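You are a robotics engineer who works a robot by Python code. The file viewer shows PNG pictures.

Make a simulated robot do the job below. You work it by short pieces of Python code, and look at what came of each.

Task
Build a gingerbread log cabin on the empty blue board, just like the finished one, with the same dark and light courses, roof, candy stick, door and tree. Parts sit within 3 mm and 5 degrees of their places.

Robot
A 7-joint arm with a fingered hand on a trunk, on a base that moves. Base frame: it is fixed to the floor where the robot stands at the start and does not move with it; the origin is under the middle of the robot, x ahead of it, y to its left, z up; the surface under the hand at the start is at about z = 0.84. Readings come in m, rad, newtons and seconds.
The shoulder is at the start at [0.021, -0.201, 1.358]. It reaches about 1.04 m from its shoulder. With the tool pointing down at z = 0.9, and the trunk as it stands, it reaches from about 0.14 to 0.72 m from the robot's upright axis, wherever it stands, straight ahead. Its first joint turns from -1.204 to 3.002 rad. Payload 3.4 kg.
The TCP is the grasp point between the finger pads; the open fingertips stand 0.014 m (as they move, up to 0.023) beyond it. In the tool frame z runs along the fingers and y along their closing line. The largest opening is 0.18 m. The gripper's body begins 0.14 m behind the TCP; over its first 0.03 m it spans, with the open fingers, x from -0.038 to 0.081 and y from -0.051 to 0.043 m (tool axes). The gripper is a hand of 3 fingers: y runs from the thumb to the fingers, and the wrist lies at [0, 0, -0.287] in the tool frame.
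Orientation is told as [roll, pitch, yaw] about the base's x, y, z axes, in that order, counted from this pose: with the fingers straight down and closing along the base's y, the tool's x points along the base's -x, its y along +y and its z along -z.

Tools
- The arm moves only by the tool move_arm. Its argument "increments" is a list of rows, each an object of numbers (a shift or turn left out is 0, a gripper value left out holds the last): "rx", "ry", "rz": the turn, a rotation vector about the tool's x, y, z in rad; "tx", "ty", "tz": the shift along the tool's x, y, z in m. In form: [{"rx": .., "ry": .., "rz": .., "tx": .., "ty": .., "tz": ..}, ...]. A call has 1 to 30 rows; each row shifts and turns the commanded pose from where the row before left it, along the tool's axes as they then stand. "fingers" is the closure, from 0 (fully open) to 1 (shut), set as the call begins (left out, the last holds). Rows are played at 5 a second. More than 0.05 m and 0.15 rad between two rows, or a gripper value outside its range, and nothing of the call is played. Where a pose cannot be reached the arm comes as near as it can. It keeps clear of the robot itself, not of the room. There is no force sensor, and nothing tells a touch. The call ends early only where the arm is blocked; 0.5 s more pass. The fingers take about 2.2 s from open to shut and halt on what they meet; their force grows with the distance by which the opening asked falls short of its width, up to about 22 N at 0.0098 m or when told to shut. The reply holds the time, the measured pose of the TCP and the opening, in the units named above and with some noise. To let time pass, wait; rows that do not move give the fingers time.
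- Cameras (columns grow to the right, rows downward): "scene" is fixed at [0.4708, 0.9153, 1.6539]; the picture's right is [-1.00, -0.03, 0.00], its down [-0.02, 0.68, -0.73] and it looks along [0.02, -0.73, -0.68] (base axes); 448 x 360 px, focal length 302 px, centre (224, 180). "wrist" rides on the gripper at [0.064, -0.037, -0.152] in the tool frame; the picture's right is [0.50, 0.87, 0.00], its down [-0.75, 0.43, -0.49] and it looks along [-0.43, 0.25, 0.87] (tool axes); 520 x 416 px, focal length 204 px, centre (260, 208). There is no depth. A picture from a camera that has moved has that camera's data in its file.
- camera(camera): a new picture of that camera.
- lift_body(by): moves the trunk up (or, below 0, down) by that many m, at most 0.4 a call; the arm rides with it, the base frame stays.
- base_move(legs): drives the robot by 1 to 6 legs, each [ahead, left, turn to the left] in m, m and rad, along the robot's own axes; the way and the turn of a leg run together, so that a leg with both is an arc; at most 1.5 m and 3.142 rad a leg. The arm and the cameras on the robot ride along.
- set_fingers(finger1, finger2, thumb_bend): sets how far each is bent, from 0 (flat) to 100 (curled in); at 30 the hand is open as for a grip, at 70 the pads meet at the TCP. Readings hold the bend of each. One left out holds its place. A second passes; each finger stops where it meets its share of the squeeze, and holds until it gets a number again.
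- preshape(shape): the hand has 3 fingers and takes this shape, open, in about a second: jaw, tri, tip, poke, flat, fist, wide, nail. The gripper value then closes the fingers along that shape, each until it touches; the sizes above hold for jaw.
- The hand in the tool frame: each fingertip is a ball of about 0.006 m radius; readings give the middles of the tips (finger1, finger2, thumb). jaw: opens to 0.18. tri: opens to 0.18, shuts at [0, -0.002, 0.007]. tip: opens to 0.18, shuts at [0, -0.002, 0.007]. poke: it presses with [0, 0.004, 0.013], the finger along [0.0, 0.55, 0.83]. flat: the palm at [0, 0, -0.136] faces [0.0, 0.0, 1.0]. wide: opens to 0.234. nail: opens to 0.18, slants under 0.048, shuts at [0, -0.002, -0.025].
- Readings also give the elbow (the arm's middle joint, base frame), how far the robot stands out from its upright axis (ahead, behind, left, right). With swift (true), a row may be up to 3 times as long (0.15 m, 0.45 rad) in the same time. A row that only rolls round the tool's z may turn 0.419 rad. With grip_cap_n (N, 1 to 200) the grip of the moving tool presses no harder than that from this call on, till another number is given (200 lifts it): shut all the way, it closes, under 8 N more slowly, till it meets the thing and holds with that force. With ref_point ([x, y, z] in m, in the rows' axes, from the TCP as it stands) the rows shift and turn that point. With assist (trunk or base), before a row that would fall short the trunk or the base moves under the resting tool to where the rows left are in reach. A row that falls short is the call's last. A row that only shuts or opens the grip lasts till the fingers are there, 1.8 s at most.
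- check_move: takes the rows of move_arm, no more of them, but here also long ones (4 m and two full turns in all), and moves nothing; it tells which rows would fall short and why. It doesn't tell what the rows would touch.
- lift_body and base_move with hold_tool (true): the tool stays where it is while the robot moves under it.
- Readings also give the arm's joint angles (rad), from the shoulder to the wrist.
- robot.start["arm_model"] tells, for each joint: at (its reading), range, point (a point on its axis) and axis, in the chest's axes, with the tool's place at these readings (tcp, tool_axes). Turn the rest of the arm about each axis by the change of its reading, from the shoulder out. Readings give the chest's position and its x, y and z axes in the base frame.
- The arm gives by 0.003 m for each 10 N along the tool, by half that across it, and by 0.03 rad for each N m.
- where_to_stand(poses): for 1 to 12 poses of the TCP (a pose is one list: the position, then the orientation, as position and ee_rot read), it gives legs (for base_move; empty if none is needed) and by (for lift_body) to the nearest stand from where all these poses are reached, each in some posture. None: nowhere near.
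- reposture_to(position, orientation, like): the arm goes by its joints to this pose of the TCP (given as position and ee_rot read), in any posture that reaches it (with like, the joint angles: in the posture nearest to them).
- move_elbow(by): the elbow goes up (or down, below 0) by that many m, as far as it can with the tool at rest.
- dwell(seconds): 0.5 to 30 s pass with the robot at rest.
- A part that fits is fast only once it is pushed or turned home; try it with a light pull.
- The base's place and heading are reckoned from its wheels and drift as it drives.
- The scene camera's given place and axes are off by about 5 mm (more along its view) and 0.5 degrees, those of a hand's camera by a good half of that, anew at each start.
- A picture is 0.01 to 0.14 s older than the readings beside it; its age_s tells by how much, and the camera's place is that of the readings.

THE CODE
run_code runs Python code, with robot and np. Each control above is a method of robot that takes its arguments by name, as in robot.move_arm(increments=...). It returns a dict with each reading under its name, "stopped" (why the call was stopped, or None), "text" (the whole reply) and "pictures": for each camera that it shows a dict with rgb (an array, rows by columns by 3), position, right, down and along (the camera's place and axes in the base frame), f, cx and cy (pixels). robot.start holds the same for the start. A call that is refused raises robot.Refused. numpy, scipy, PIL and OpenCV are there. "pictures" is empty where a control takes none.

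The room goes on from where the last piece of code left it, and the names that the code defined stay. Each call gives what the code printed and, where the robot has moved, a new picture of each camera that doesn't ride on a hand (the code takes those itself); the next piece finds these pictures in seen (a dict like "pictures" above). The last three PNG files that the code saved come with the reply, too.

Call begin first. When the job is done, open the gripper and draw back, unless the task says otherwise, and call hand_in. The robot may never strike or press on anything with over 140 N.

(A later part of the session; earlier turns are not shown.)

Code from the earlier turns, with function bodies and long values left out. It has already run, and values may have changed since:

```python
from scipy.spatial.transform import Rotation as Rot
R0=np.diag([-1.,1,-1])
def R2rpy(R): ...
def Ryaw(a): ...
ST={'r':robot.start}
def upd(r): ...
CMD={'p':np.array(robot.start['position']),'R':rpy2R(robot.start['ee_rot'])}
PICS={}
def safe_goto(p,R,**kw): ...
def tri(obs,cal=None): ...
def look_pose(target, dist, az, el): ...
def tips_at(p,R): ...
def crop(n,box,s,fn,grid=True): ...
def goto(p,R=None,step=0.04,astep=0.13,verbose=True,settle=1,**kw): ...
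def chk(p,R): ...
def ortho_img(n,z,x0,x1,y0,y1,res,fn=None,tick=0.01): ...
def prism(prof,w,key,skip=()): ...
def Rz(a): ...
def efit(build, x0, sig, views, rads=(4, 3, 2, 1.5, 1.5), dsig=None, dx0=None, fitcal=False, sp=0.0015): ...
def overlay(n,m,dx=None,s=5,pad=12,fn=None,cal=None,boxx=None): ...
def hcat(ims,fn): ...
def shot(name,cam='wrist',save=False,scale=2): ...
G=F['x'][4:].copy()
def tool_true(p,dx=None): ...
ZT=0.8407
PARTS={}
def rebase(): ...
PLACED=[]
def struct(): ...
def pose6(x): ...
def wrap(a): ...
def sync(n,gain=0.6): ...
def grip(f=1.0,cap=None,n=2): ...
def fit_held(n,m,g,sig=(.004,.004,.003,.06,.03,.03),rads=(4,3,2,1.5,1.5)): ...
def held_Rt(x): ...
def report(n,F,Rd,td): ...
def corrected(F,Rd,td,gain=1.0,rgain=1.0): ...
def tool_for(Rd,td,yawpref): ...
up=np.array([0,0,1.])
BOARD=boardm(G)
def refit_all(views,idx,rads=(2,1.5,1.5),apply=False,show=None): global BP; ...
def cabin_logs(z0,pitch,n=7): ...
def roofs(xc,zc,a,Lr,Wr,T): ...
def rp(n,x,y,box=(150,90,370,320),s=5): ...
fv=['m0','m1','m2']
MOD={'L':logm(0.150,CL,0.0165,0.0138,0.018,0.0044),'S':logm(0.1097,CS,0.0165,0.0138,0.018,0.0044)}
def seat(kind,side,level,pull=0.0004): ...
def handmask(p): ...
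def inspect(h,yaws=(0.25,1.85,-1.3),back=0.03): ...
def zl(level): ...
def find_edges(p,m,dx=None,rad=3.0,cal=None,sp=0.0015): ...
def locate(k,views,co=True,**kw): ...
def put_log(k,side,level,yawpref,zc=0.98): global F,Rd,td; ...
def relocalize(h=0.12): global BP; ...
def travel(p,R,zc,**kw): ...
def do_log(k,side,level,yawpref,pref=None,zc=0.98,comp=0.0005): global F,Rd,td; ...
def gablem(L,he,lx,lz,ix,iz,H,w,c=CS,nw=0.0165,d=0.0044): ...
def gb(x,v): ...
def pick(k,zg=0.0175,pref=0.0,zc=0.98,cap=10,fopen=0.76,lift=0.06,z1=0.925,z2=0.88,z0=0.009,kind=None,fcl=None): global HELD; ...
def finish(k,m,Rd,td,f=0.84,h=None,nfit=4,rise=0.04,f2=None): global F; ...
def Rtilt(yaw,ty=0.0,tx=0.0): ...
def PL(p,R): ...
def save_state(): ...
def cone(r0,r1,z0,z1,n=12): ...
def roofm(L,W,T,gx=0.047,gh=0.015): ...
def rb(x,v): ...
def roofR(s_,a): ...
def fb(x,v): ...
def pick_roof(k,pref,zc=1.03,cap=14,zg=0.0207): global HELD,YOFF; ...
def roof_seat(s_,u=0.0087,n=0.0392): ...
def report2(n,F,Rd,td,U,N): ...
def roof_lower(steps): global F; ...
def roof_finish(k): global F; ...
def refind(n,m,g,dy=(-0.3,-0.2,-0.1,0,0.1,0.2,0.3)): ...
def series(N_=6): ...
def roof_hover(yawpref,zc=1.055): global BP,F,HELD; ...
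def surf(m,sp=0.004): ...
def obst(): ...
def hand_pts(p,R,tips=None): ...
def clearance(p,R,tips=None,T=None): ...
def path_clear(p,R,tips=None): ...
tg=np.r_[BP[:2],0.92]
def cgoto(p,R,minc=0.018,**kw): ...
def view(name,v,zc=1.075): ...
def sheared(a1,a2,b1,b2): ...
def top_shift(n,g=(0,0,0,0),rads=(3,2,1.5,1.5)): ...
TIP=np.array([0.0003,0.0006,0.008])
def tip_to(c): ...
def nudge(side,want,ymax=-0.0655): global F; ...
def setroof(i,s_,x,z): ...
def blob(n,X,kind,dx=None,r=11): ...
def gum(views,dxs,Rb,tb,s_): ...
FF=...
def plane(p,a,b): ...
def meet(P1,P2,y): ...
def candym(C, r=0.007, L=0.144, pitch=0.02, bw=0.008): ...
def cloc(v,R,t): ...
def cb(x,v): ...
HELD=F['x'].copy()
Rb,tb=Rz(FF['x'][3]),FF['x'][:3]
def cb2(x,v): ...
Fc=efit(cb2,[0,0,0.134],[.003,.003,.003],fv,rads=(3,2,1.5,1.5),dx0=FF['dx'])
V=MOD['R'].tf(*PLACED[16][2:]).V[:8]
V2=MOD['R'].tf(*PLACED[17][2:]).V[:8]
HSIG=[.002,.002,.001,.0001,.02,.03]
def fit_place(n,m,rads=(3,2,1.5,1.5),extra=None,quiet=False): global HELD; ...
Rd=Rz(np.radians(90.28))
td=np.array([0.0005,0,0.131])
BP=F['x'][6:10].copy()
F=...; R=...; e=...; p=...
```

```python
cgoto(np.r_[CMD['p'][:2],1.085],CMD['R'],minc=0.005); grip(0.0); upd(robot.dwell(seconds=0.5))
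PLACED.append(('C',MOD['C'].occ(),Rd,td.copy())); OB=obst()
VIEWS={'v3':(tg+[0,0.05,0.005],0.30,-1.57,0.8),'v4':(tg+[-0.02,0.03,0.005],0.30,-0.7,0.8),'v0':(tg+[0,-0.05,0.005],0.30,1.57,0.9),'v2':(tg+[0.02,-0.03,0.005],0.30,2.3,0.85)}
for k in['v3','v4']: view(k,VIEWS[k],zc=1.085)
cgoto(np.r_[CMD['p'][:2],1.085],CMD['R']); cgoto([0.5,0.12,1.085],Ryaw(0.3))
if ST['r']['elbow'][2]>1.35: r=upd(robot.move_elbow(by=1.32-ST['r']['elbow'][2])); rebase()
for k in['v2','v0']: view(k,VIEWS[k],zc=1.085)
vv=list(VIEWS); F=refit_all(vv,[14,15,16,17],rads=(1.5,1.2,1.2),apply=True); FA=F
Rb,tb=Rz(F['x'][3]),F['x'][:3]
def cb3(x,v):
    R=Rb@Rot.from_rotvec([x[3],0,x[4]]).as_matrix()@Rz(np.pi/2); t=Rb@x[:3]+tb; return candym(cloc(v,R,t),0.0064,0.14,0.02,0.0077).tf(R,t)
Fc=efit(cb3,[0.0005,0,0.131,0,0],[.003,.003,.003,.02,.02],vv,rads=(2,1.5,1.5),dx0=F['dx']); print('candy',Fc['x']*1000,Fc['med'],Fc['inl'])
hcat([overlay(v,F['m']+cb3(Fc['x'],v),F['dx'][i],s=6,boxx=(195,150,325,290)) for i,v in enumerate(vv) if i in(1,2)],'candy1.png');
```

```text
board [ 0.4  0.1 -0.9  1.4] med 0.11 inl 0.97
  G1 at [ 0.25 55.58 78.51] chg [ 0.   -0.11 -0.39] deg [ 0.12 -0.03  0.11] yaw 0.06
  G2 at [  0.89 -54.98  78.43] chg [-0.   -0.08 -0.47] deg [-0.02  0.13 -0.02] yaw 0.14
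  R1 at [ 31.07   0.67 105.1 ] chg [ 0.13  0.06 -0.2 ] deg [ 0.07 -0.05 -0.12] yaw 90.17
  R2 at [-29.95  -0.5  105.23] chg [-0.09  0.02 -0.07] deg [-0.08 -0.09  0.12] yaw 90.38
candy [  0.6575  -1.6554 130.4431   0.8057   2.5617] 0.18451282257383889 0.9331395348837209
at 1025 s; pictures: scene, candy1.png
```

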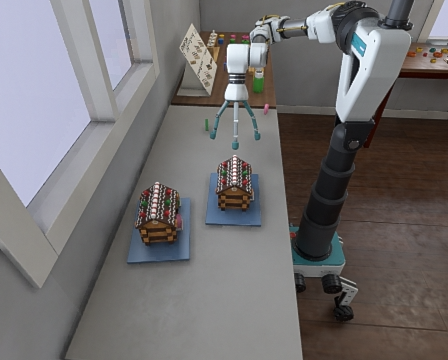

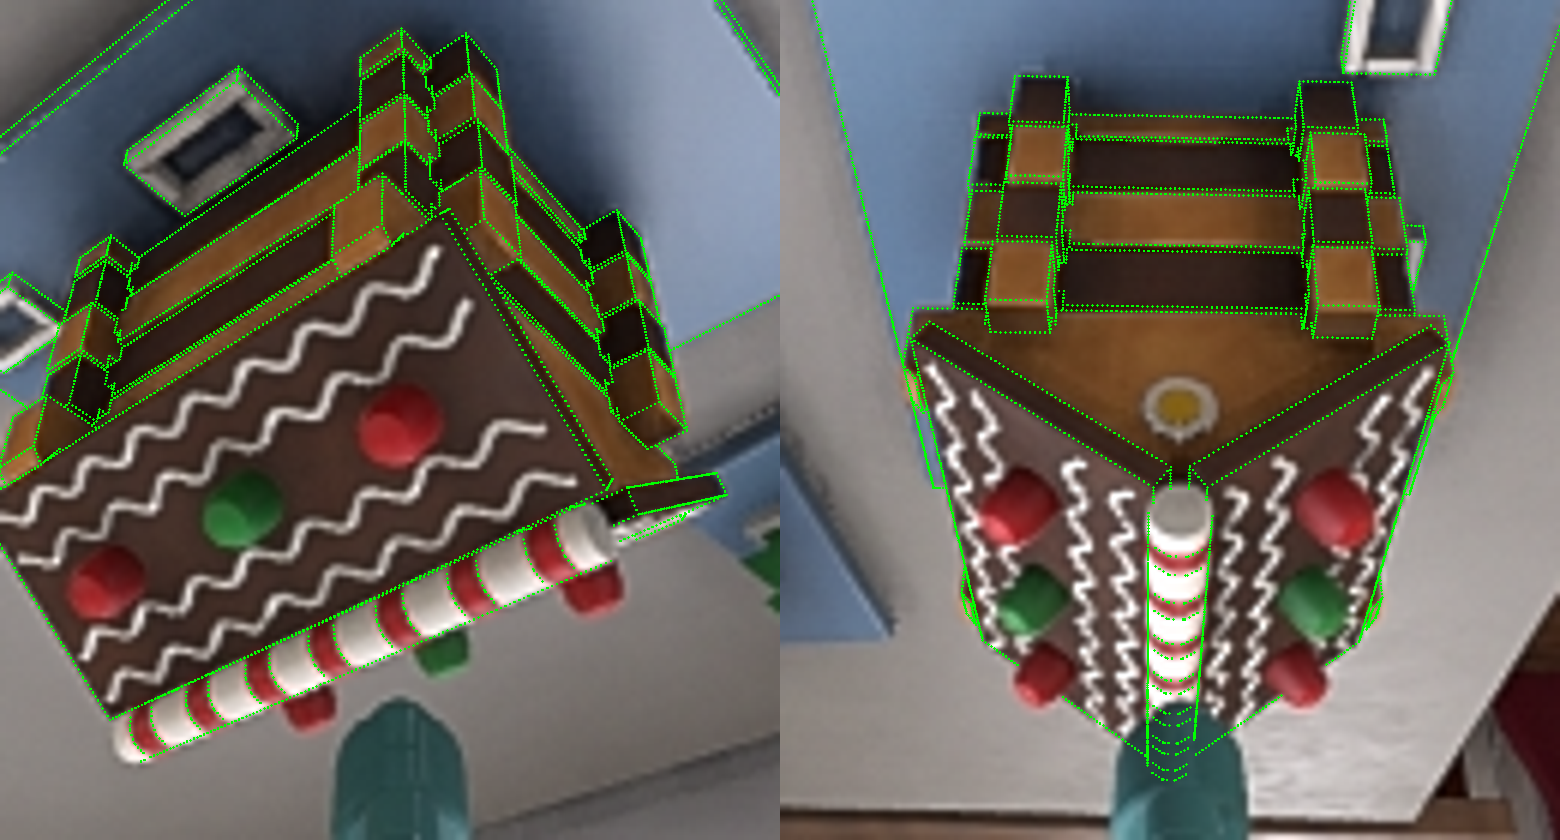

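```python
CP=Fc['x'].copy(); PLACED[18]=('C',MOD['C'].occ(),Rz(np.pi/2+CP[4]),CP[:3].copy()); save_state()
Rp=Rtilt(0,0,np.radians(25))
cgoto(np.r_[CMD['p'][:2],1.07],CMD['R']); cgoto(tip_to([0.0007,-0.11,0.215]),Rp)
upd(robot.preshape(shape='poke')); upd(robot.dwell(seconds=0.7)); print(ST['r']['fingertips'])
def candy_y(n,y0):
    S=BOARD
    for nm,mm,R,t in PLACED[:18]: S=S+mm.tf(R,t)
    Rc=Rz(np.pi/2+CP[4]); cm=candym(cloc(n,Rz(BP[3])@Rc,BP[:3]+Rz(BP[3])@CP[:3]),0.0064,0.14,0.02,0.0077)
    def b(x,v): return (S+cm.tf(Rc,[CP[0],x[6],CP[2]])).tf(*pose6(x[:6]))
    F=efit(b,np.r_[BP,0,0,y0],[.004,.004,.001,.01,.002,.002,.002],[n],rads=(3,2,1.5,1.5))
    x=F['x']; Rb,tb=pose6(x[:6]); pt,Rt=tool_true(PICS[n]); F['tip']=Rb.T@(pt+Rt@TIP-tb); F['m']=b(x,0)
    print('tip',(F['tip']*1000).round(2),'candy y',round(x[6]*1000,2),'med',round(F['med'],2),'inl',round(F['inl'],2),F['n'])
    return F
cgoto(tip_to([0.0007,-0.105,0.1335]),Rp,minc=0.012,settle=4,step=0.02)
shot('k1'); sync('k1',0.9); F=candy_y('k1',CP[1])
goto(CMD['p']+Rz(BP[3])@(np.array([0.0008,-0.084,0.1335])-F['tip']),step=0.006,settle=4,verbose=False)
shot('k1'); F=candy_y('k1',CP[1]); overlay('k1',F['m'],s=5,fn='candy2.png',boxx=(170,110,400,330));
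```

```text
[[0.0143, 0.0076, -0.0453], [-0.0127, 0.0081, -0.0458], [-0.0009, 0.0003, 0.0082]]
tip [   1.01 -105.48  134.27] candy y -1.08 med 0.15 inl 0.94 1315
tip [  0.91 -83.56 134.  ] candy y -0.74 med 0.15 inl 0.95 1286
at 1034 s; pictures: scene, candy2.png
```

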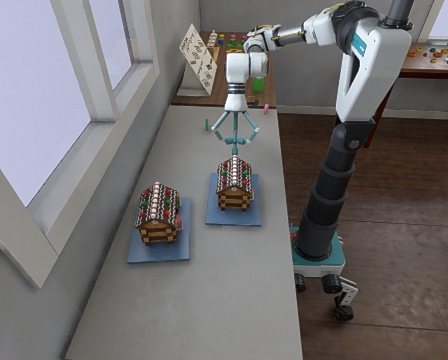

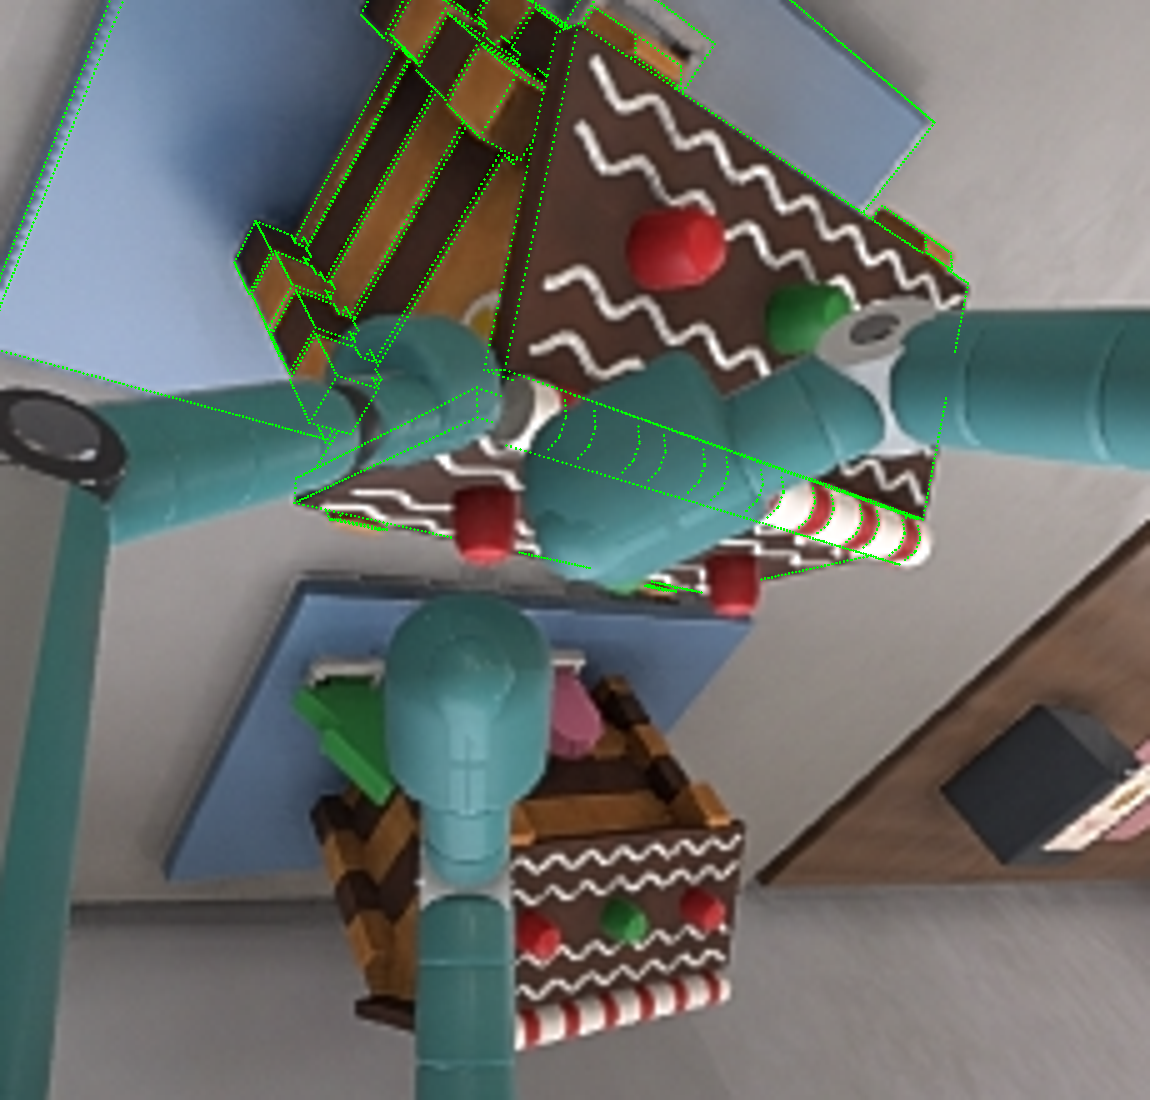

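```python
base=[F['x'][6]]
for it in range(18):
    y=F['tip'][1]; moved=F['x'][6]-np.mean(base)
    if y<-0.0775: base.append(F['x'][6])
    elif moved>0.0012 or y>-0.0741: break
    st=0.002 if y<-0.080 else 0.0006
    cz=np.clip(0.134-F['tip'][2],-0.0004,0.0004)*0.5
    goto(CMD['p']+Rz(BP[3])@[0,st,cz],settle=4,verbose=False); shot('k1'); F=candy_y('k1',F['x'][6])
goto(CMD['p']+Rz(BP[3])@[0,-0.01,0],settle=4,step=0.004,verbose=False); shot('k1'); F=candy_y('k1',F['x'][6]); print('moved',(F['x'][6]-np.mean(base))*1000)
```

```text
tip [  0.94 -81.59 134.19] candy y -0.87 med 0.15 inl 0.96 1281
tip [  0.93 -79.57 134.16] candy y -0.97 med 0.15 inl 0.96 1271
tip [  0.87 -79.6  134.28] candy y -0.83 med 0.15 inl 0.96 1271
tip [  1.97 -78.65 134.22] candy y -1.07 med 0.15 inl 0.96 1279
tip [  1.11 -78.18 133.68] candy y -0.99 med 0.15 inl 0.96 1266
tip [  1.45 -77.19 133.52] candy y -1.31 med 0.15 inl 0.96 1266
tip [  1.4  -77.09 133.43] candy y -1.39 med 0.15 inl 0.97 1267
tip [  1.4  -76.22 133.5 ] candy y -0.86 med 0.15 inl 0.96 1271
tip [  1.37 -75.48 133.75] candy y 0.05 med 0.16 inl 0.96 1270
tip [  1.37 -75.61 133.91] candy y 0.44 med 0.15 inl 0.96 1264
tip [  1.82 -85.36 134.45] candy y 1.11 med 0.17 inl 0.94 1294
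moved 1.9997709866877156
at 1059 s; pictures: scene
```

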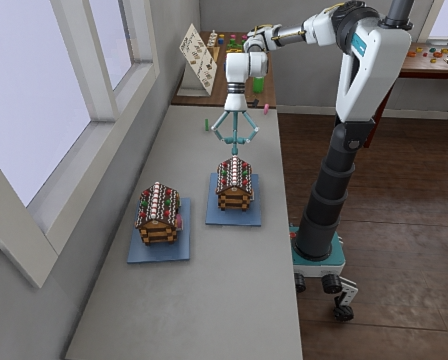

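```python
goto(CMD['p']+[0,-0.02,0.0],verbose=False); cgoto(np.r_[CMD['p'][:2],1.085],CMD['R'],minc=0.008)
upd(robot.preshape(shape='jaw')); upd(robot.dwell(seconds=0.7))
V2={'u0':(tg+[0.0,0,0.04],0.29,0.0,0.55),'u1':(tg+[0.02,0,0.03],0.29,2.6,0.55),'u2':(tg+[0,-0.05,0.005],0.30,1.57,0.9)}
def measure_top(vv):
    global Rb,tb,CP
    F=refit_all(vv,[14,15,16,17],rads=(1.5,1.2,1.2),apply=True); Rb,tb=Rz(F['x'][3]),F['x'][:3]
    Fc=efit(cb3,[0.0005,0,0.131,0,0],[.003,.003,.003,.02,.02],vv,rads=(2,1.5,1.5),dx0=F['dx']); print('candy',Fc['x']*1000,Fc['med'],Fc['inl']); CP=Fc['x'].copy()
    PLACED[18]=('C',MOD['C'].occ(),Rz(np.pi/2+CP[4]),CP[:3].copy()); return F,Fc
for k,v in V2.items(): view(k,v,zc=1.085)
F,Fc=measure_top(list(V2))
hcat([overlay(v,F['m']+cb3(Fc['x'],v),F['dx'][i],s=5,boxx=(185,140,335,290)) for i,v in enumerate(V2) if i<2],'candy3.png');
```

```text
board [ 1.1 -0.1 -0.  -0.3] med 0.11 inl 0.97
  G1 at [ 0.37 55.46 78.34] chg [ 0.12 -0.12 -0.56] deg [-0.06 -0.05  0.2 ] yaw 0.27
  G2 at [  0.7  -54.39  78.28] chg [-0.19  0.59 -0.62] deg [0.11 0.15 0.02] yaw 0.15
  R1 at [ 30.98   0.52 105.65] chg [-0.1  -0.15  0.35] deg [ 0.1  -0.03 -0.09] yaw 90.08
  R2 at [-29.7   -0.43 105.43] chg [0.24 0.07 0.13] deg [ 0.08  0.14 -0.08] yaw 90.3
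candy [  0.7107   0.1314 130.3463   0.4625   3.9141] 0.13993827328494537 0.9364548494983278
at 1078 s; pictures: scene, candy3.png
```

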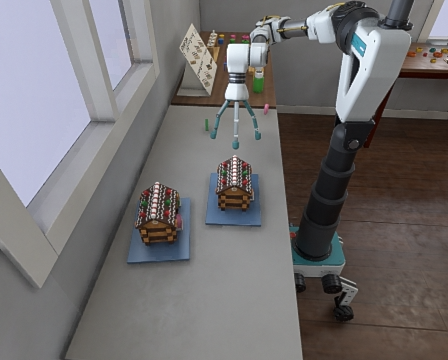

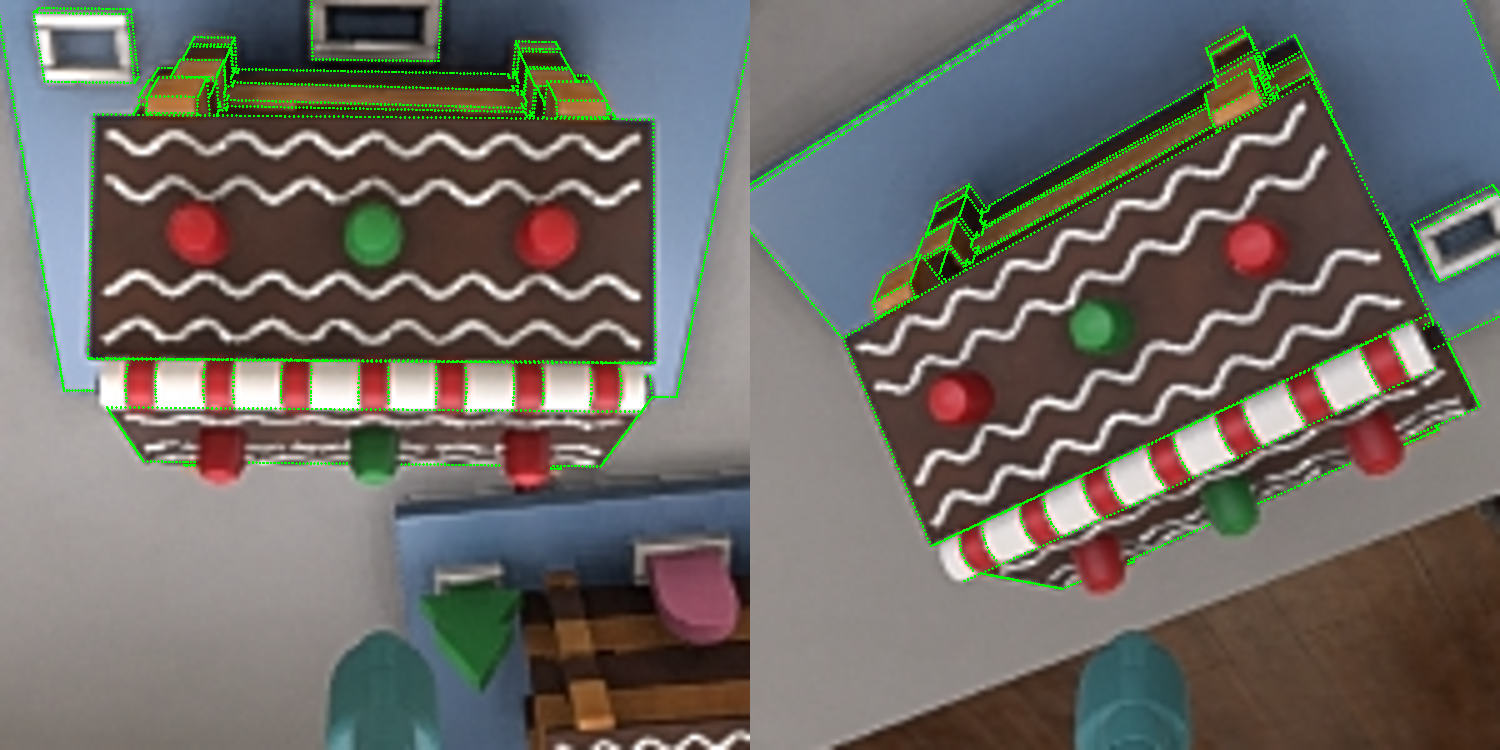

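```python
save_state()
print(tri([('w0',76,128),('e1',157,176)]))
tt=np.array([0.597,-0.325,0.865]); dd=np.array([0.300,-0.482,0.86])
def tipmin(v): p,R=look_pose(*v); return tips_at(p,R).round(3).tolist()
TV={'t0':(tt,0.27,0.1,0.85),'t1':(tt,0.27,0.9,0.7),'t2':(tt,0.27,-0.9,0.7)}
for k,v in TV.items(): print(k,tipmin(v)); view(k,v,zc=1.0 if k!='t0' else 1.06)
hcat([crop(v,(225,175,295,245),8,None) for v in TV],'tree1.png');
```

```text
(array([ 0.5916, -0.2836,  0.8862]), [5.590107242562198, 5.358675981507752])
t0 [[0.464, -0.255, 0.902], [0.608, -0.324, 0.949], [0.48, -0.421, 0.902]]
Traceback (most recent call last):
  File "code110", line 7, in <module>
    for k,v in TV.items(): print(k,tipmin(v)); view(k,v,zc=1.0 if k!='t0' else 1.06)
                                               ~~~~^^^^^^^^^^^^^^^^^^^^^^^^^^^^^^^^^
  File "code88", line 13, in view
    cgoto(q,R,settle=0); cgoto(p,R,settle=4,step=0.03); shot(name); sync(name,0.8)
    ~~~~~^^^^^^^^^^^^^^
  File "code88", line 6, in cgoto
    if not t.startswith('every row'): raise RuntimeError(t)
                                      ^^^^^^^^^^^^^^^^^^^^^
RuntimeError: would fall short: row 2, 3, 4, 5 (row 2: joint 4 at its end (1 is at the shoulder); short by 0.064 m and 0.279 rad; another posture of the arm reaches the last pose; with assist the robot looks for a place from which the rows are in reach)
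fingertips at the last pose, as now bent (base frame): [[0.463, -0.255, 1.038], [0.607, -0.324, 1.086], [0.479, -0.421, 1.038]]
at 1079 s; pictures: scene
```

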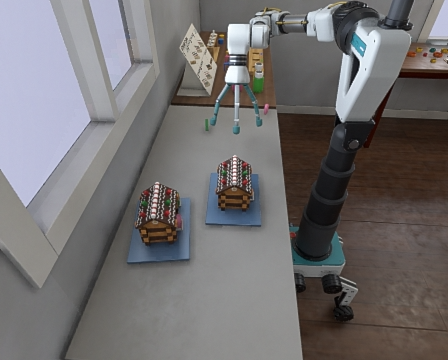

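```python
cgoto([0.5,0.0,1.1],Ryaw(0.25))
r=upd(robot.base_move(legs=[[-0.12,0.0,0.0]])); print(r['stopped'],r['robot x, y, heading'])
def still(maxn=20):
    last=None;ok=0
    for i in range(maxn):
        r=upd(robot.dwell(seconds=0.7)); q=np.r_[r['position'],r['chest position']]
        ok=ok+1 if last is not None and abs(q-last).max()<0.0003 else 0; last=q
        if ok>=2: return i
    return -1
print('settled after',still()); rebase()
def relocalize():
    global BP
    old=BP.copy()
    goto(np.r_[BP[0]-0.06,BP[1]-0.02,1.1],Ryaw(0.25),fingers=0.0,settle=4,verbose=False); shot('l0'); sync('l0',0.9)
    S=struct(); best=None
    for dx_,dy_ in[(0,0),(.006,0),(-.006,0),(0,.006),(0,-.006)]:
        F=efit(lambda x,v:S.tf(Rz(x[3]),x[:3]),BP+[dx_,dy_,0,0],[.01,.01,.002,.05],['l0'],rads=(6,4,3,2,1.5),dsig=(0.0006,0.001))
        if best is None or F['med']<best['med']: best=F
    print('board',best['x'],((best['x']-old)*1000).round(1),best['med'],best['inl']); BP=best['x'].copy()
    return old
old=relocalize(); OB=obst()
for k,v in TV.items(): view(k,v,zc=1.0 if k!='t0' else 1.06)
hcat([crop(v,(225,175,295,245),8,None) for v in TV],'tree1.png');
```

```text
None [-0.0517, 0.026, 0.007]
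settled after 3
board [ 0.4649  0.1487  0.8541 -0.008 ] [-1.8 -0.3 -0.6  0.7] 0.06909971864294576 0.9824399260628466
at 1103 s; pictures: scene, tree1.png
```

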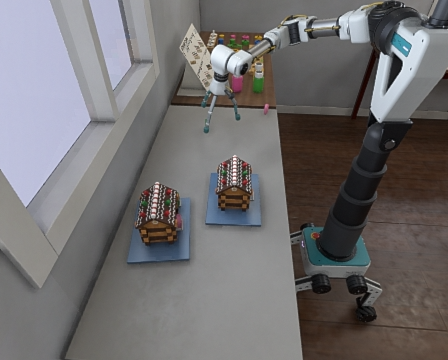

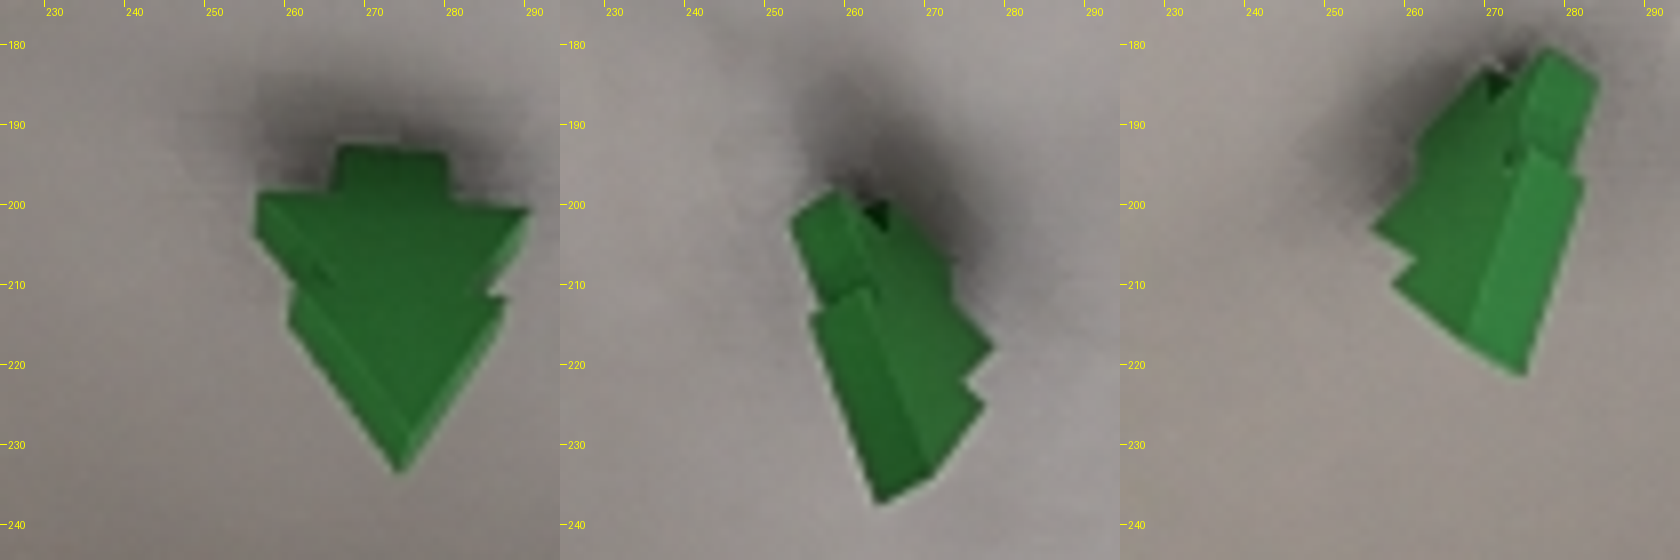

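```python
ap=tri([('t0',275,230.5),('t1',267.5,235.5),('t2',271.5,219)]); print(ap)
l=tri([('t0',256.7,198.3),('t1',259,197.7),('t2',256,202.7)]); r_=tri([('t0',290.6,200.5),('t1',278.7,217.7),('t2',277.7,180.2)]); print(l,r_)
def treem(tw,th,w1,wi,z2,w2,H,T):
    r=[(tw,0),(tw,th),(w1,th),(wi,z2),(w2,z2)]
    return prism(r+[(0,H)]+[(-x,z) for x,z in r[::-1]],T,'tree')
d=r_[0]-l[0]; ya=np.arctan2(d[1],d[0])
def tb_(x,v): return treem(*x[4:]).tf(Rz(x[3]),x[:3])
F=efit(tb_,[ap[0][0],ap[0][1],ZT,ya,0.0095,0.012,np.linalg.norm(d)/2,0.012,0.032,0.016,ap[0][2]-ZT,0.011],[.002,.002,.0005,.05]+[.002]*8,list(TV),rads=(3,2,1.5,1.5),dsig=(0.001,0.002))
print(F['x'],F['med'],F['inl']); TG=F['x'][4:].copy(); PARTS['T']=F['x'][[0,1,3]]; MOD['T']=treem(*TG)
hcat([overlay(v,tb_(F['x'],v),F['dx'][i],s=8) for i,v in enumerate(TV)],'tree2.png')
DV={'D2':(dd,0.27,-1.3,0.7),'D1':(dd,0.27,-0.6,0.75),'D0':(dd,0.27,0.0,0.7)}
for k,v in DV.items(): print(k,tipmin(v)); view(k,v,zc=0.98)
hcat([crop(v,(225,175,295,245),8,None) for v in DV],'door1.png');
```

```text
(array([ 0.5999, -0.308 ,  0.8998]), [0.7875351353470071, 0.3084968140881083, 0.6208689882302044])
(array([ 0.5949, -0.3316,  0.8514]), [0.7264478474124355, 0.6156943590581134, 0.25419432541005943]) (array([ 0.5939, -0.2852,  0.852 ]), [0.687859993924547, 0.47643315364189864, 0.4100323108379872])
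[ 0.5995 -0.3081  0.8407  1.5876  0.0095  0.0117  0.0235  0.0103  0.0318  0.0174  0.0606  0.0112] 0.06582236676043632 0.992619926199262
D2 [[0.348, -0.346, 0.915], [0.306, -0.504, 0.942], [0.187, -0.389, 0.915]]
at [ 0.2812 -0.4076  0.9814] err mm [0.8 3.8 1.4] rot err [ 0.03 -0.21  0.04] w 0.1799
D1 [[0.247, -0.345, 0.909], [0.316, -0.493, 0.943], [0.152, -0.482, 0.909]]
D0 [[0.181, -0.399, 0.915], [0.323, -0.482, 0.942], [0.18, -0.566, 0.915]]
at 1121 s; pictures: scene, tree2.png, door1.png
```

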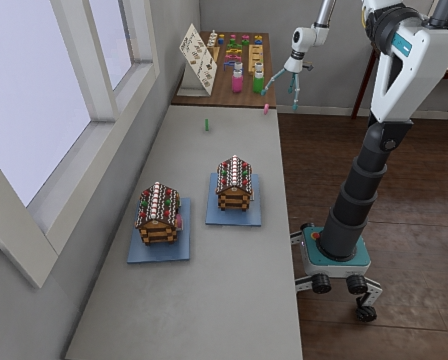

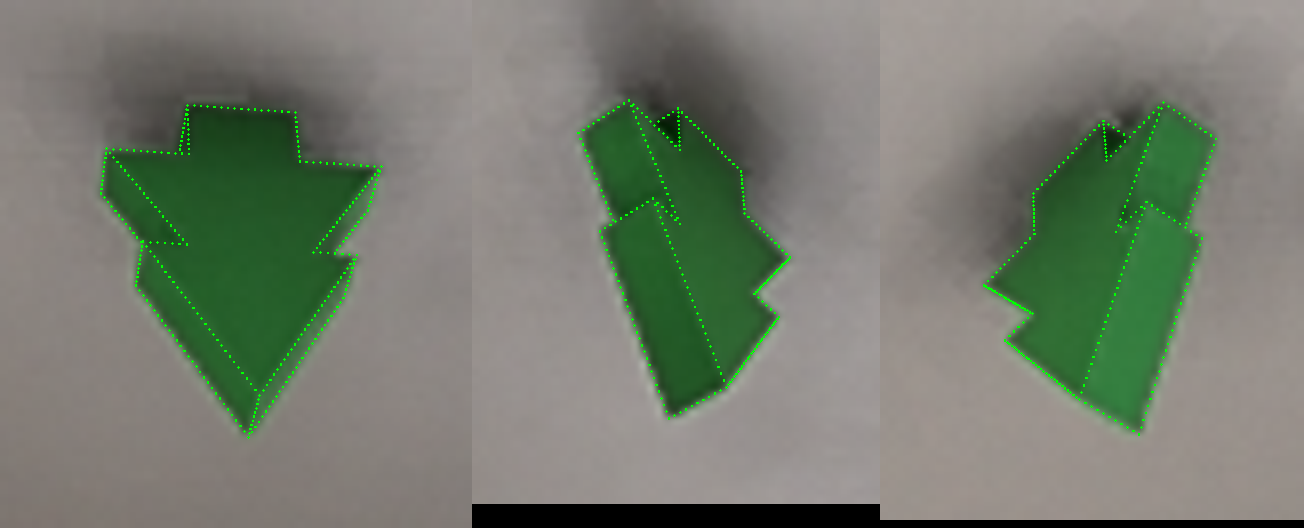

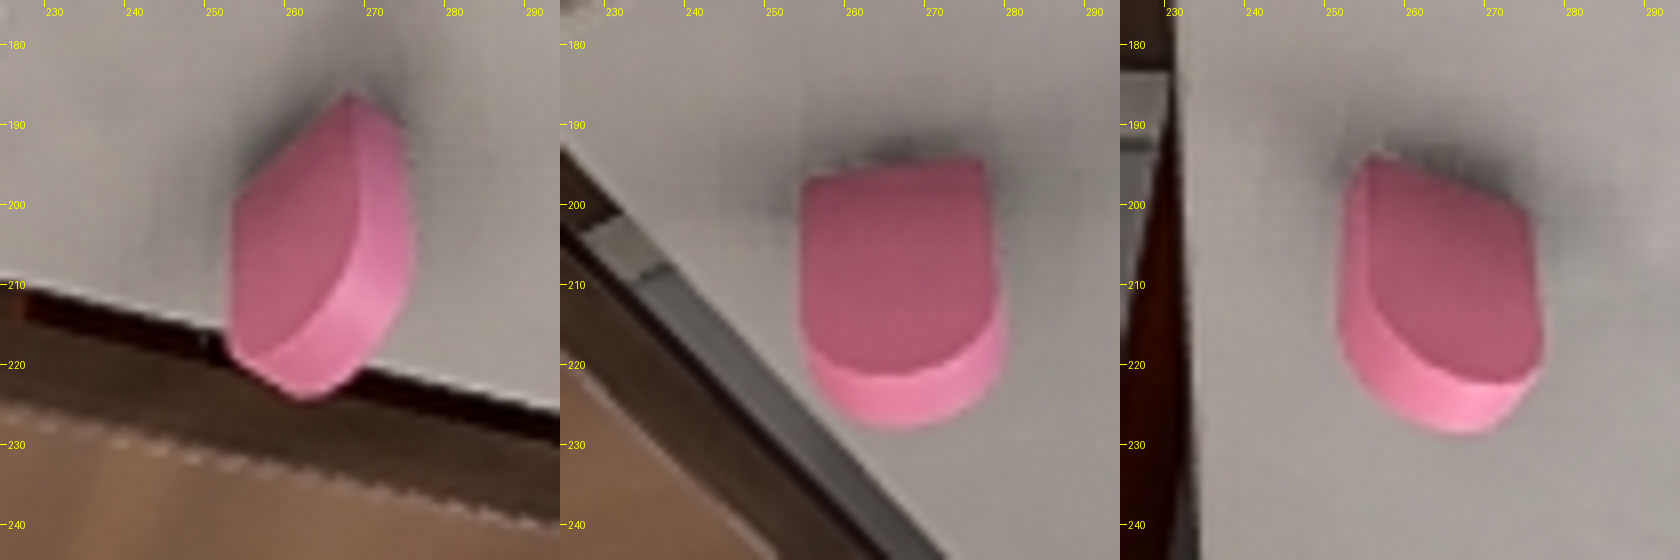

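```python
l=tri([('D2',253.6,199.5),('D1',254.8,197),('D0',256,193.5)]); r_=tri([('D2',268.3,185.8),('D1',277.3,194),('D0',275.3,200.5)]); print(l,r_)
def doorm(hw,hs,hr,T):
    a=np.linspace(0,np.pi,11)
    P=[(hw,0)]+[(hw*np.cos(t),hs+hr*np.sin(t)) for t in a]+[(-hw,0)]
    return prism(P,T,'door',skip=range(1,12))
d=r_[0]-l[0]; ya=np.arctan2(d[1],d[0]); c=(l[0]+r_[0])/2+Rz(ya)@[0,-0.0056,0]
def db(x,v): return doorm(*x[4:]).tf(Rz(x[3]),x[:3])
F=efit(db,[c[0],c[1],ZT,ya,0.0155,0.03,0.0155,0.0112],[.002,.002,.0005,.05]+[.002]*4,list(DV),rads=(4,3,2,1.5,1.5),dsig=(0.001,0.002))
print(F['x'],F['med'],F['inl']); DG=F['x'][4:].copy(); PARTS['D']=F['x'][[0,1,3]]; MOD['D']=doorm(*DG)
ims=[overlay(v,db(F['x'],v),F['dx'][i],s=8) for i,v in enumerate(DV)]
Rb,tb=Rz(FF['x'][3]),FF['x'][:3]
occ=(BOARD+cabin_logs(0.0102,0.01)).occ()
def dtb(x,v): return (occ+MOD['D'].tf(Rz(np.pi/2),x[:3])+MOD['T'].tf(Rz(np.pi/2),x[3:])).tf(Rb,tb)
F=efit(dtb,[G[11],G[12],0,G[15],G[16],0],[.002]*6,fv,rads=(3,2,1.5,1.5),dx0=FF['dx']); print((F['x']*1000).round(2),F['med'],F['inl'],G[11:20])
hcat(ims+[overlay('m1',dtb(F['x'],0),FF['dx'][1],s=6)],'door2.png');
ortho_img('d3',BP[2]+0.007,0.375,0.43,0.02,0.18,0.0001,'sock.png');
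```

```text
(array([ 0.2939, -0.4877,  0.8389]), [0.7072162029158973, 1.3532958795996484, 0.7519040682096196]) (array([ 0.3073, -0.46  ,  0.8378]), [0.5054859670960905, 0.9342231945445414, 0.6136049638600536])
[ 0.3051 -0.4757  0.8406  1.1404  0.0158  0.0324  0.0166  0.0116] 0.09199078441608055 0.9853372434017595
[-61.28   0.04   1.02 -52.44 -98.29   0.28] 0.1501244092734178 0.9437689969604863 [-0.0613  0.0001  0.043   0.0234 -0.0523 -0.0986  0.031   0.0233  0.0066]
at 1121 s; pictures: door2.png, sock.png
```

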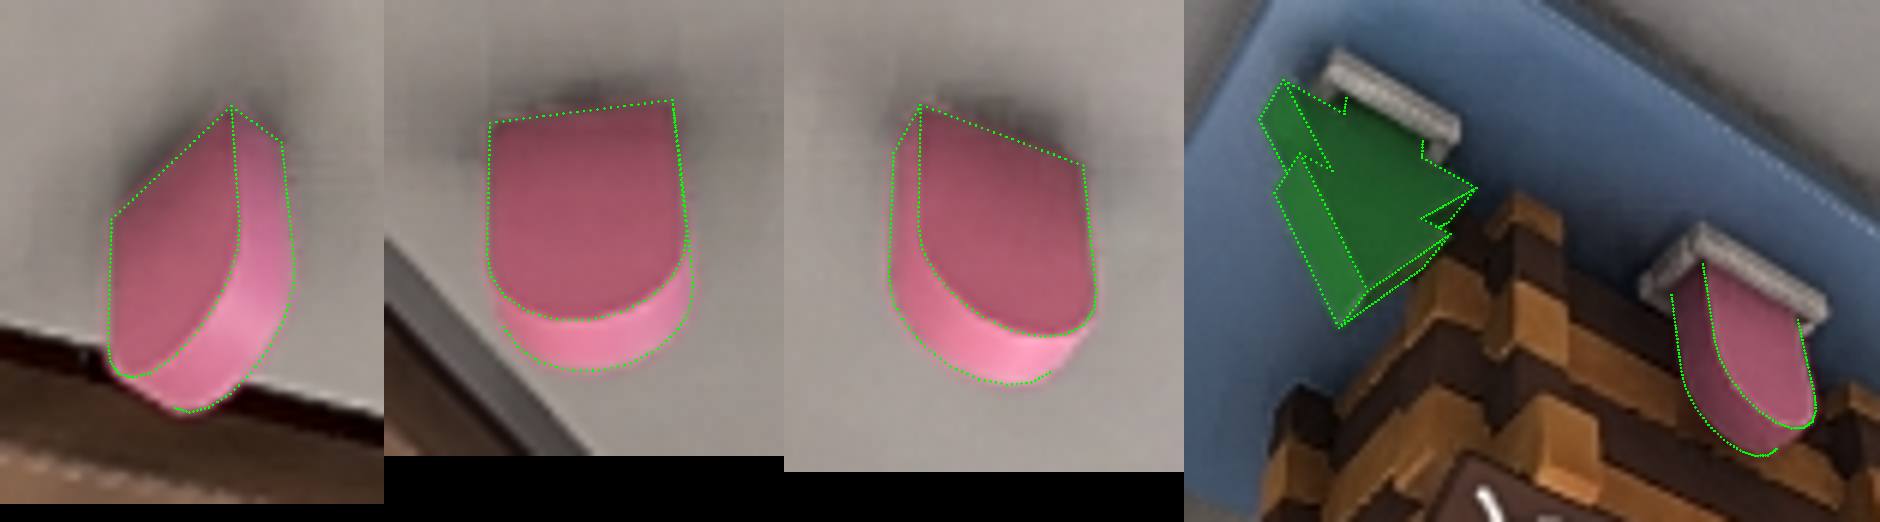

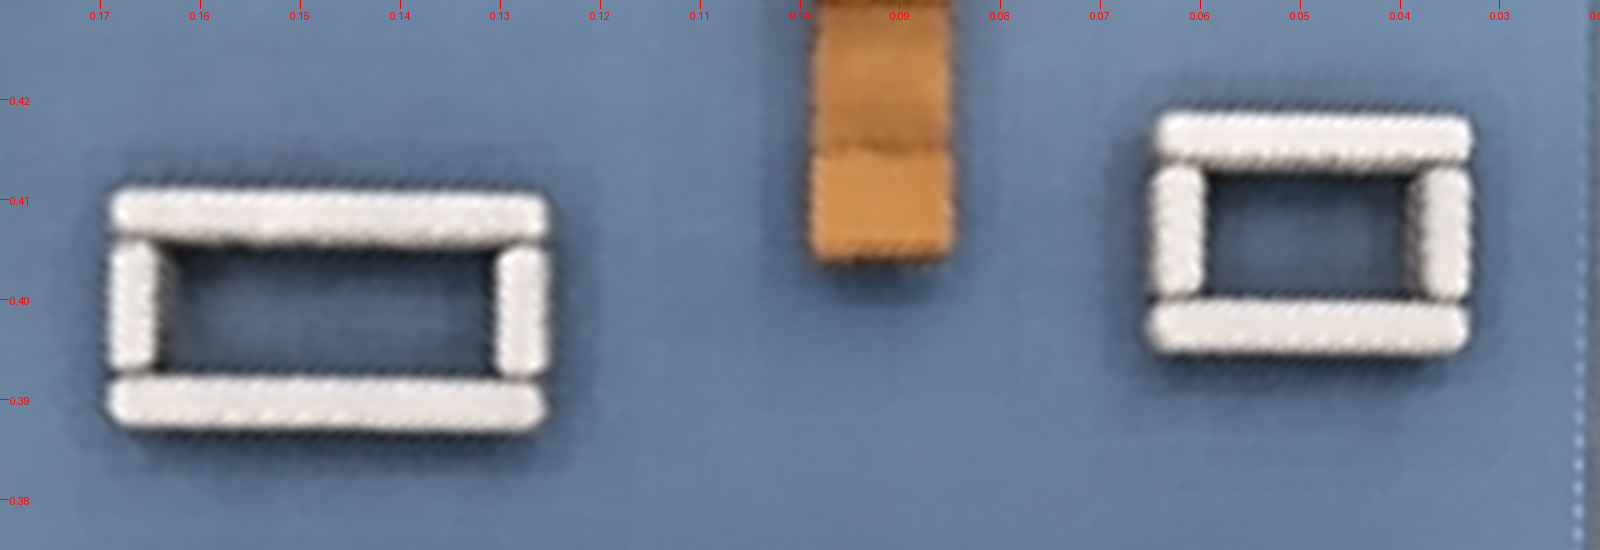

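```python
HSIG=[.002,.002,.001,.02,.02,.03]; YOFF=-0.004
cgoto(CMD['p']+[0,0.03,0.05],CMD['R'])
pick('D',zg=0.035,pref=1.2,zc=0.98,cap=8,z1=0.95,z2=0.915,z0=0.0,kind='pink',fcl=0.965,lift=0.04)
```

```text
D [ 0.3043 -0.4763  0.8405  1.1328] shift [-0.7 -0.6 -7.5] med 0.17 inl 0.99 115
D [ 0.3047 -0.4756  0.8407  1.1261] shift [ 0.4  0.7 -6.7] med 0.12 inl 1.0 115
g3 held [-0.24 -4.42 36.96] [ 0.28  0.13 -0.48] sd [0.55 0.31 1.43] [0.32 0.51 0.48] med 0.15 inl 1.0 113
g5 held [-0.38 -2.32 35.04] [-3.36 -0.92  1.06] sd [0.54 0.38 1.89] [0.44 1.11 0.53] med 0.17 inl 0.9 81
0.0137 [[0.0049, 0.0066, 0.0068], [-0.0059, 0.0061, 0.0045], [-0.0001, -0.0125, 0.0074]]
at 1135 s; pictures: scene, held.png
```

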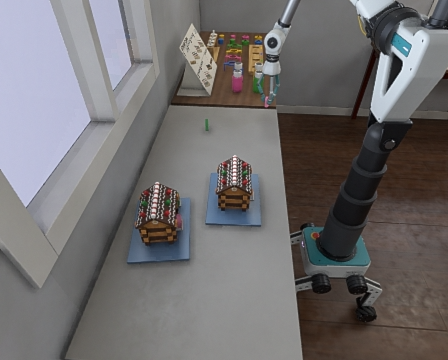

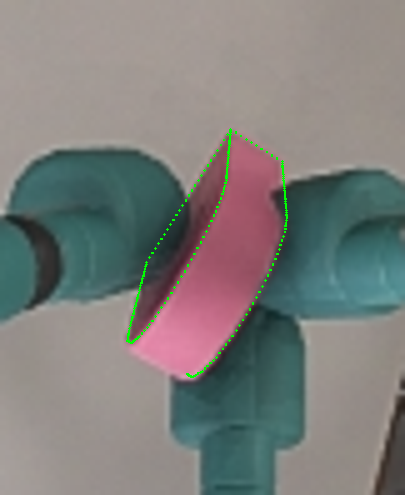

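```python
print(R0,HSIG, PARTS['D'],PARTS['T'])
shot('dh0')
from PIL import Image
Image.fromarray(PICS['dh0']['rgb']).resize((1040,832),Image.LANCZOS).save('dh0_big.png')
r=robot.camera(camera='scene'); Image.fromarray(r['pictures']['scene']['rgb']).resize((1344,1080),Image.LANCZOS).save('sc_dh0.png')
print(r['text'])
```

```text
[[-1.  0.  0.]
 [ 0.  1.  0.]
 [ 0.  0. -1.]] [0.002, 0.002, 0.001, 0.02, 0.02, 0.03] [ 0.3047 -0.4756  1.1261] [ 0.5995 -0.3081  1.5876]
taken
at 1135 s; pictures: dh0_big.png, sc_dh0.png
```

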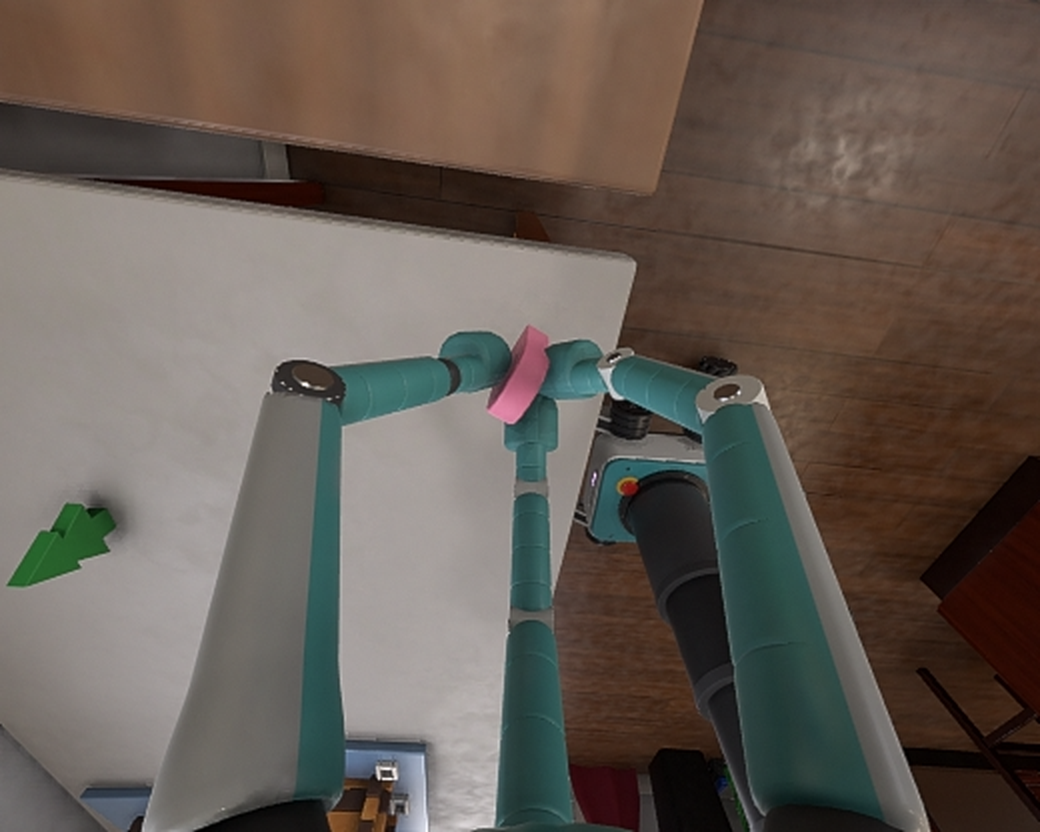

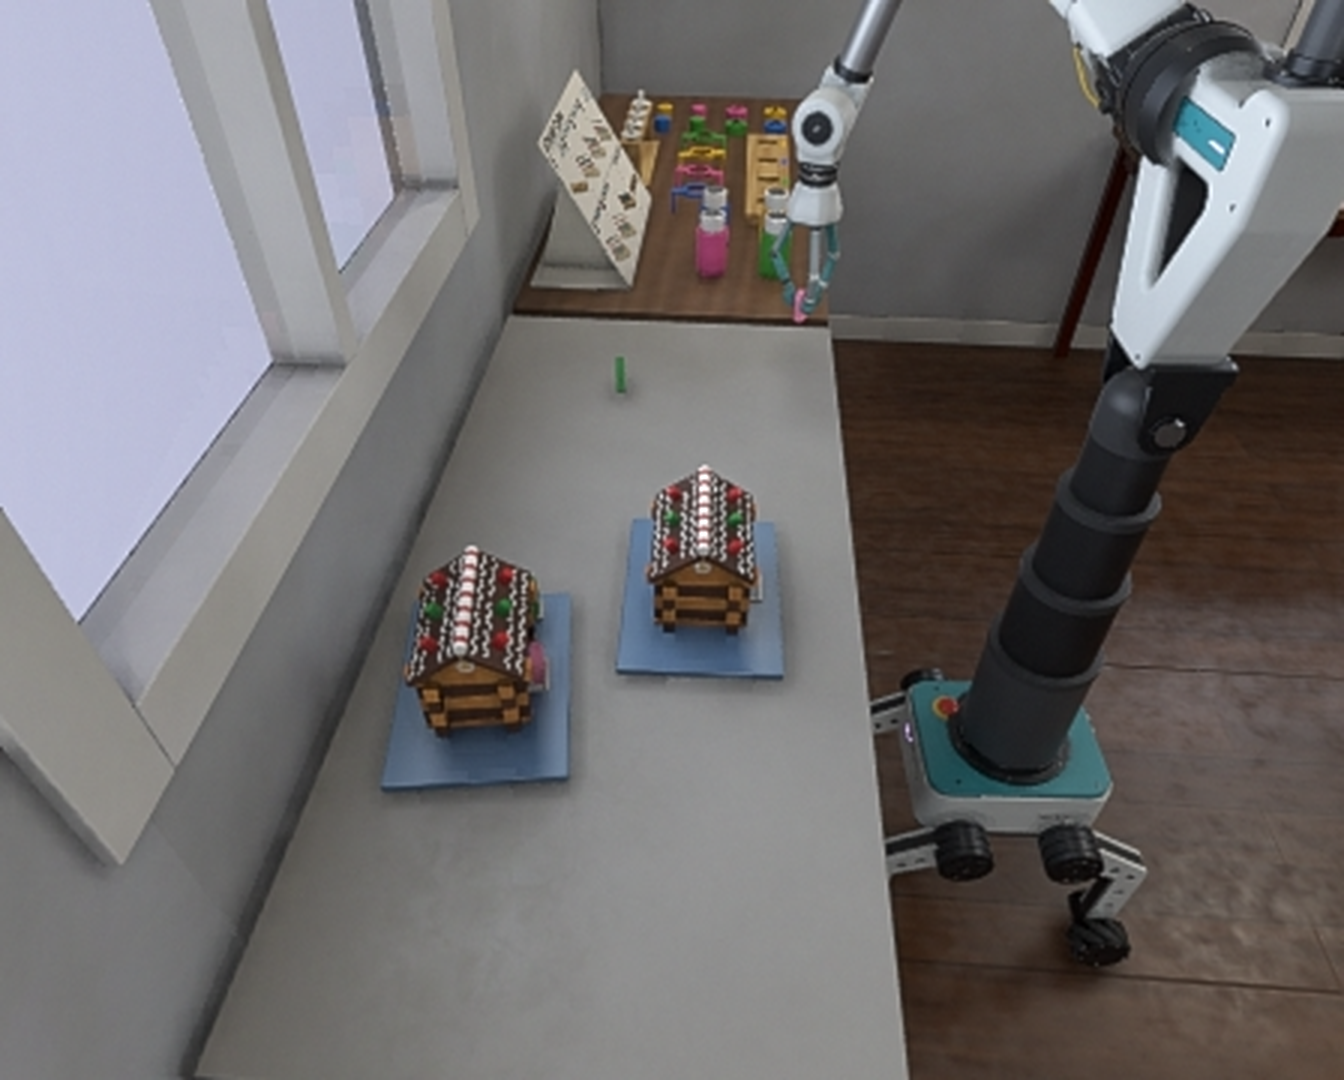

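```python
m=MOD['D']
Rh,th=held_Rt(HELD)
Rw=Rz(np.pi/2); 
R=min([Rw@Rh.T,Rw@Rz(np.pi)@Rh.T],key=lambda R:abs(wrap(R2rpy(R)[2]-1.57)))
p=np.array([0.46,-0.15,ZT+0.03])-R@th
print(p,R2rpy(R),chk(p,R))
goto(np.r_[CMD['p'][:2],0.93],step=0.02,settle=0,verbose=False)
goto(np.r_[p[:2],0.93],R,step=0.025,settle=1)
goto(p,R,step=0.015,settle=3)
shot('dh1'); sync('dh1',0.9); F=fit_held('dh1',m,HELD); HELD=F['x'].copy()
overlay('dh1',F['m'],pad=25,s=6,fn='dh1o.png')
print(ST['r']['elbow'], ST['r']['fingertips'])
```

```text
[ 0.4556 -0.1499  0.9056] [-0.0585  0.0167  1.5889] every row is in reach
fingertips at the last pose, as now bent (base frame): [[0.449, -0.156, 0.899], [0.45, -0.145, 0.9], [0.469, -0.15, 0.9]]
at [ 0.4562 -0.1522  0.931 ] err mm [ 0.6 -2.3  1. ] rot err [ 0.15  0.03 -0.05] w 0.0137
at [ 0.455  -0.1508  0.9066] err mm [-0.6 -0.9  1. ] rot err [ 0.15  0.03 -0.05] w 0.0137
dh1 held [-0.49 -2.6  35.31] [-3.52 -0.68 -0.62] sd [0.53 0.38 1.82] [0.42 1.23 0.52] med 0.11 inl 0.98 83
[0.2128, -0.4214, 1.1894] [[0.0049, 0.0057, 0.0063], [-0.0044, 0.0059, 0.0052], [-0.0002, -0.0139, 0.0068]]
at 1144 s; pictures: scene, dh1o.png
```

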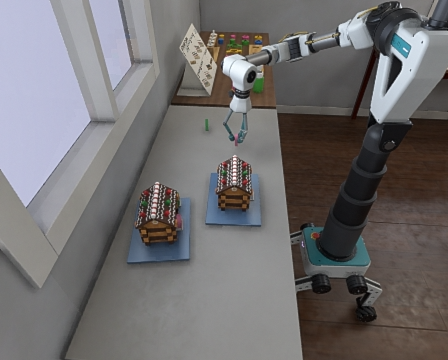

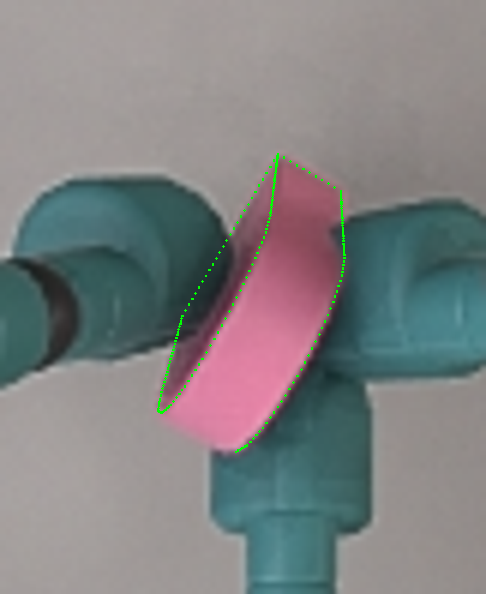

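```python
p0=CMD['p'].copy()
zt=ZT+0.0352
goto(np.r_[p0[:2],zt+0.006],step=0.01,settle=1,verbose=False)
goto(np.r_[p0[:2],zt+0.0002],step=0.002,settle=3)
shot('dh2'); F=fit_held('dh2',m,HELD)
for f in (0.93,0.88,0.8): r=grip(f,n=2); print(r['width'])
r=grip(0.6,n=3)
goto(CMD['p']+0.05*up,step=0.015,settle=3)
shot('dh3'); sync('dh3',0.8)
PARTS['D']=np.array([0.46,-0.15,np.pi/2])
F=locate('D',['dh3'],z=ZT,kind='pink')
overlay('dh3',F['m'],pad=25,s=6,fn='dh3o.png')
```

```text
at [ 0.4545 -0.1511  0.8751] err mm [-0.8 -0.6 -1. ] rot err [ 0.1   0.04 -0.04] w 0.0137
dh2 held [-0.04 -2.52 34.84] [-3.79 -0.73 -0.13] sd [0.6  0.42 1.82] [0.47 1.28 0.55] med 0.13 inl 0.94 84
0.0129
0.0213
0.0359
at [ 0.456  -0.1504  0.9269] err mm [0.7 0.1 0.8] rot err [ 0.1   0.04 -0.04] w 0.0709
D [ 0.4621 -0.1515  0.8407  1.635 ] shift [ 2.1 -1.5 64.2] med 0.18 inl 0.88 112
at 1152 s; pictures: scene, dh3o.png
```

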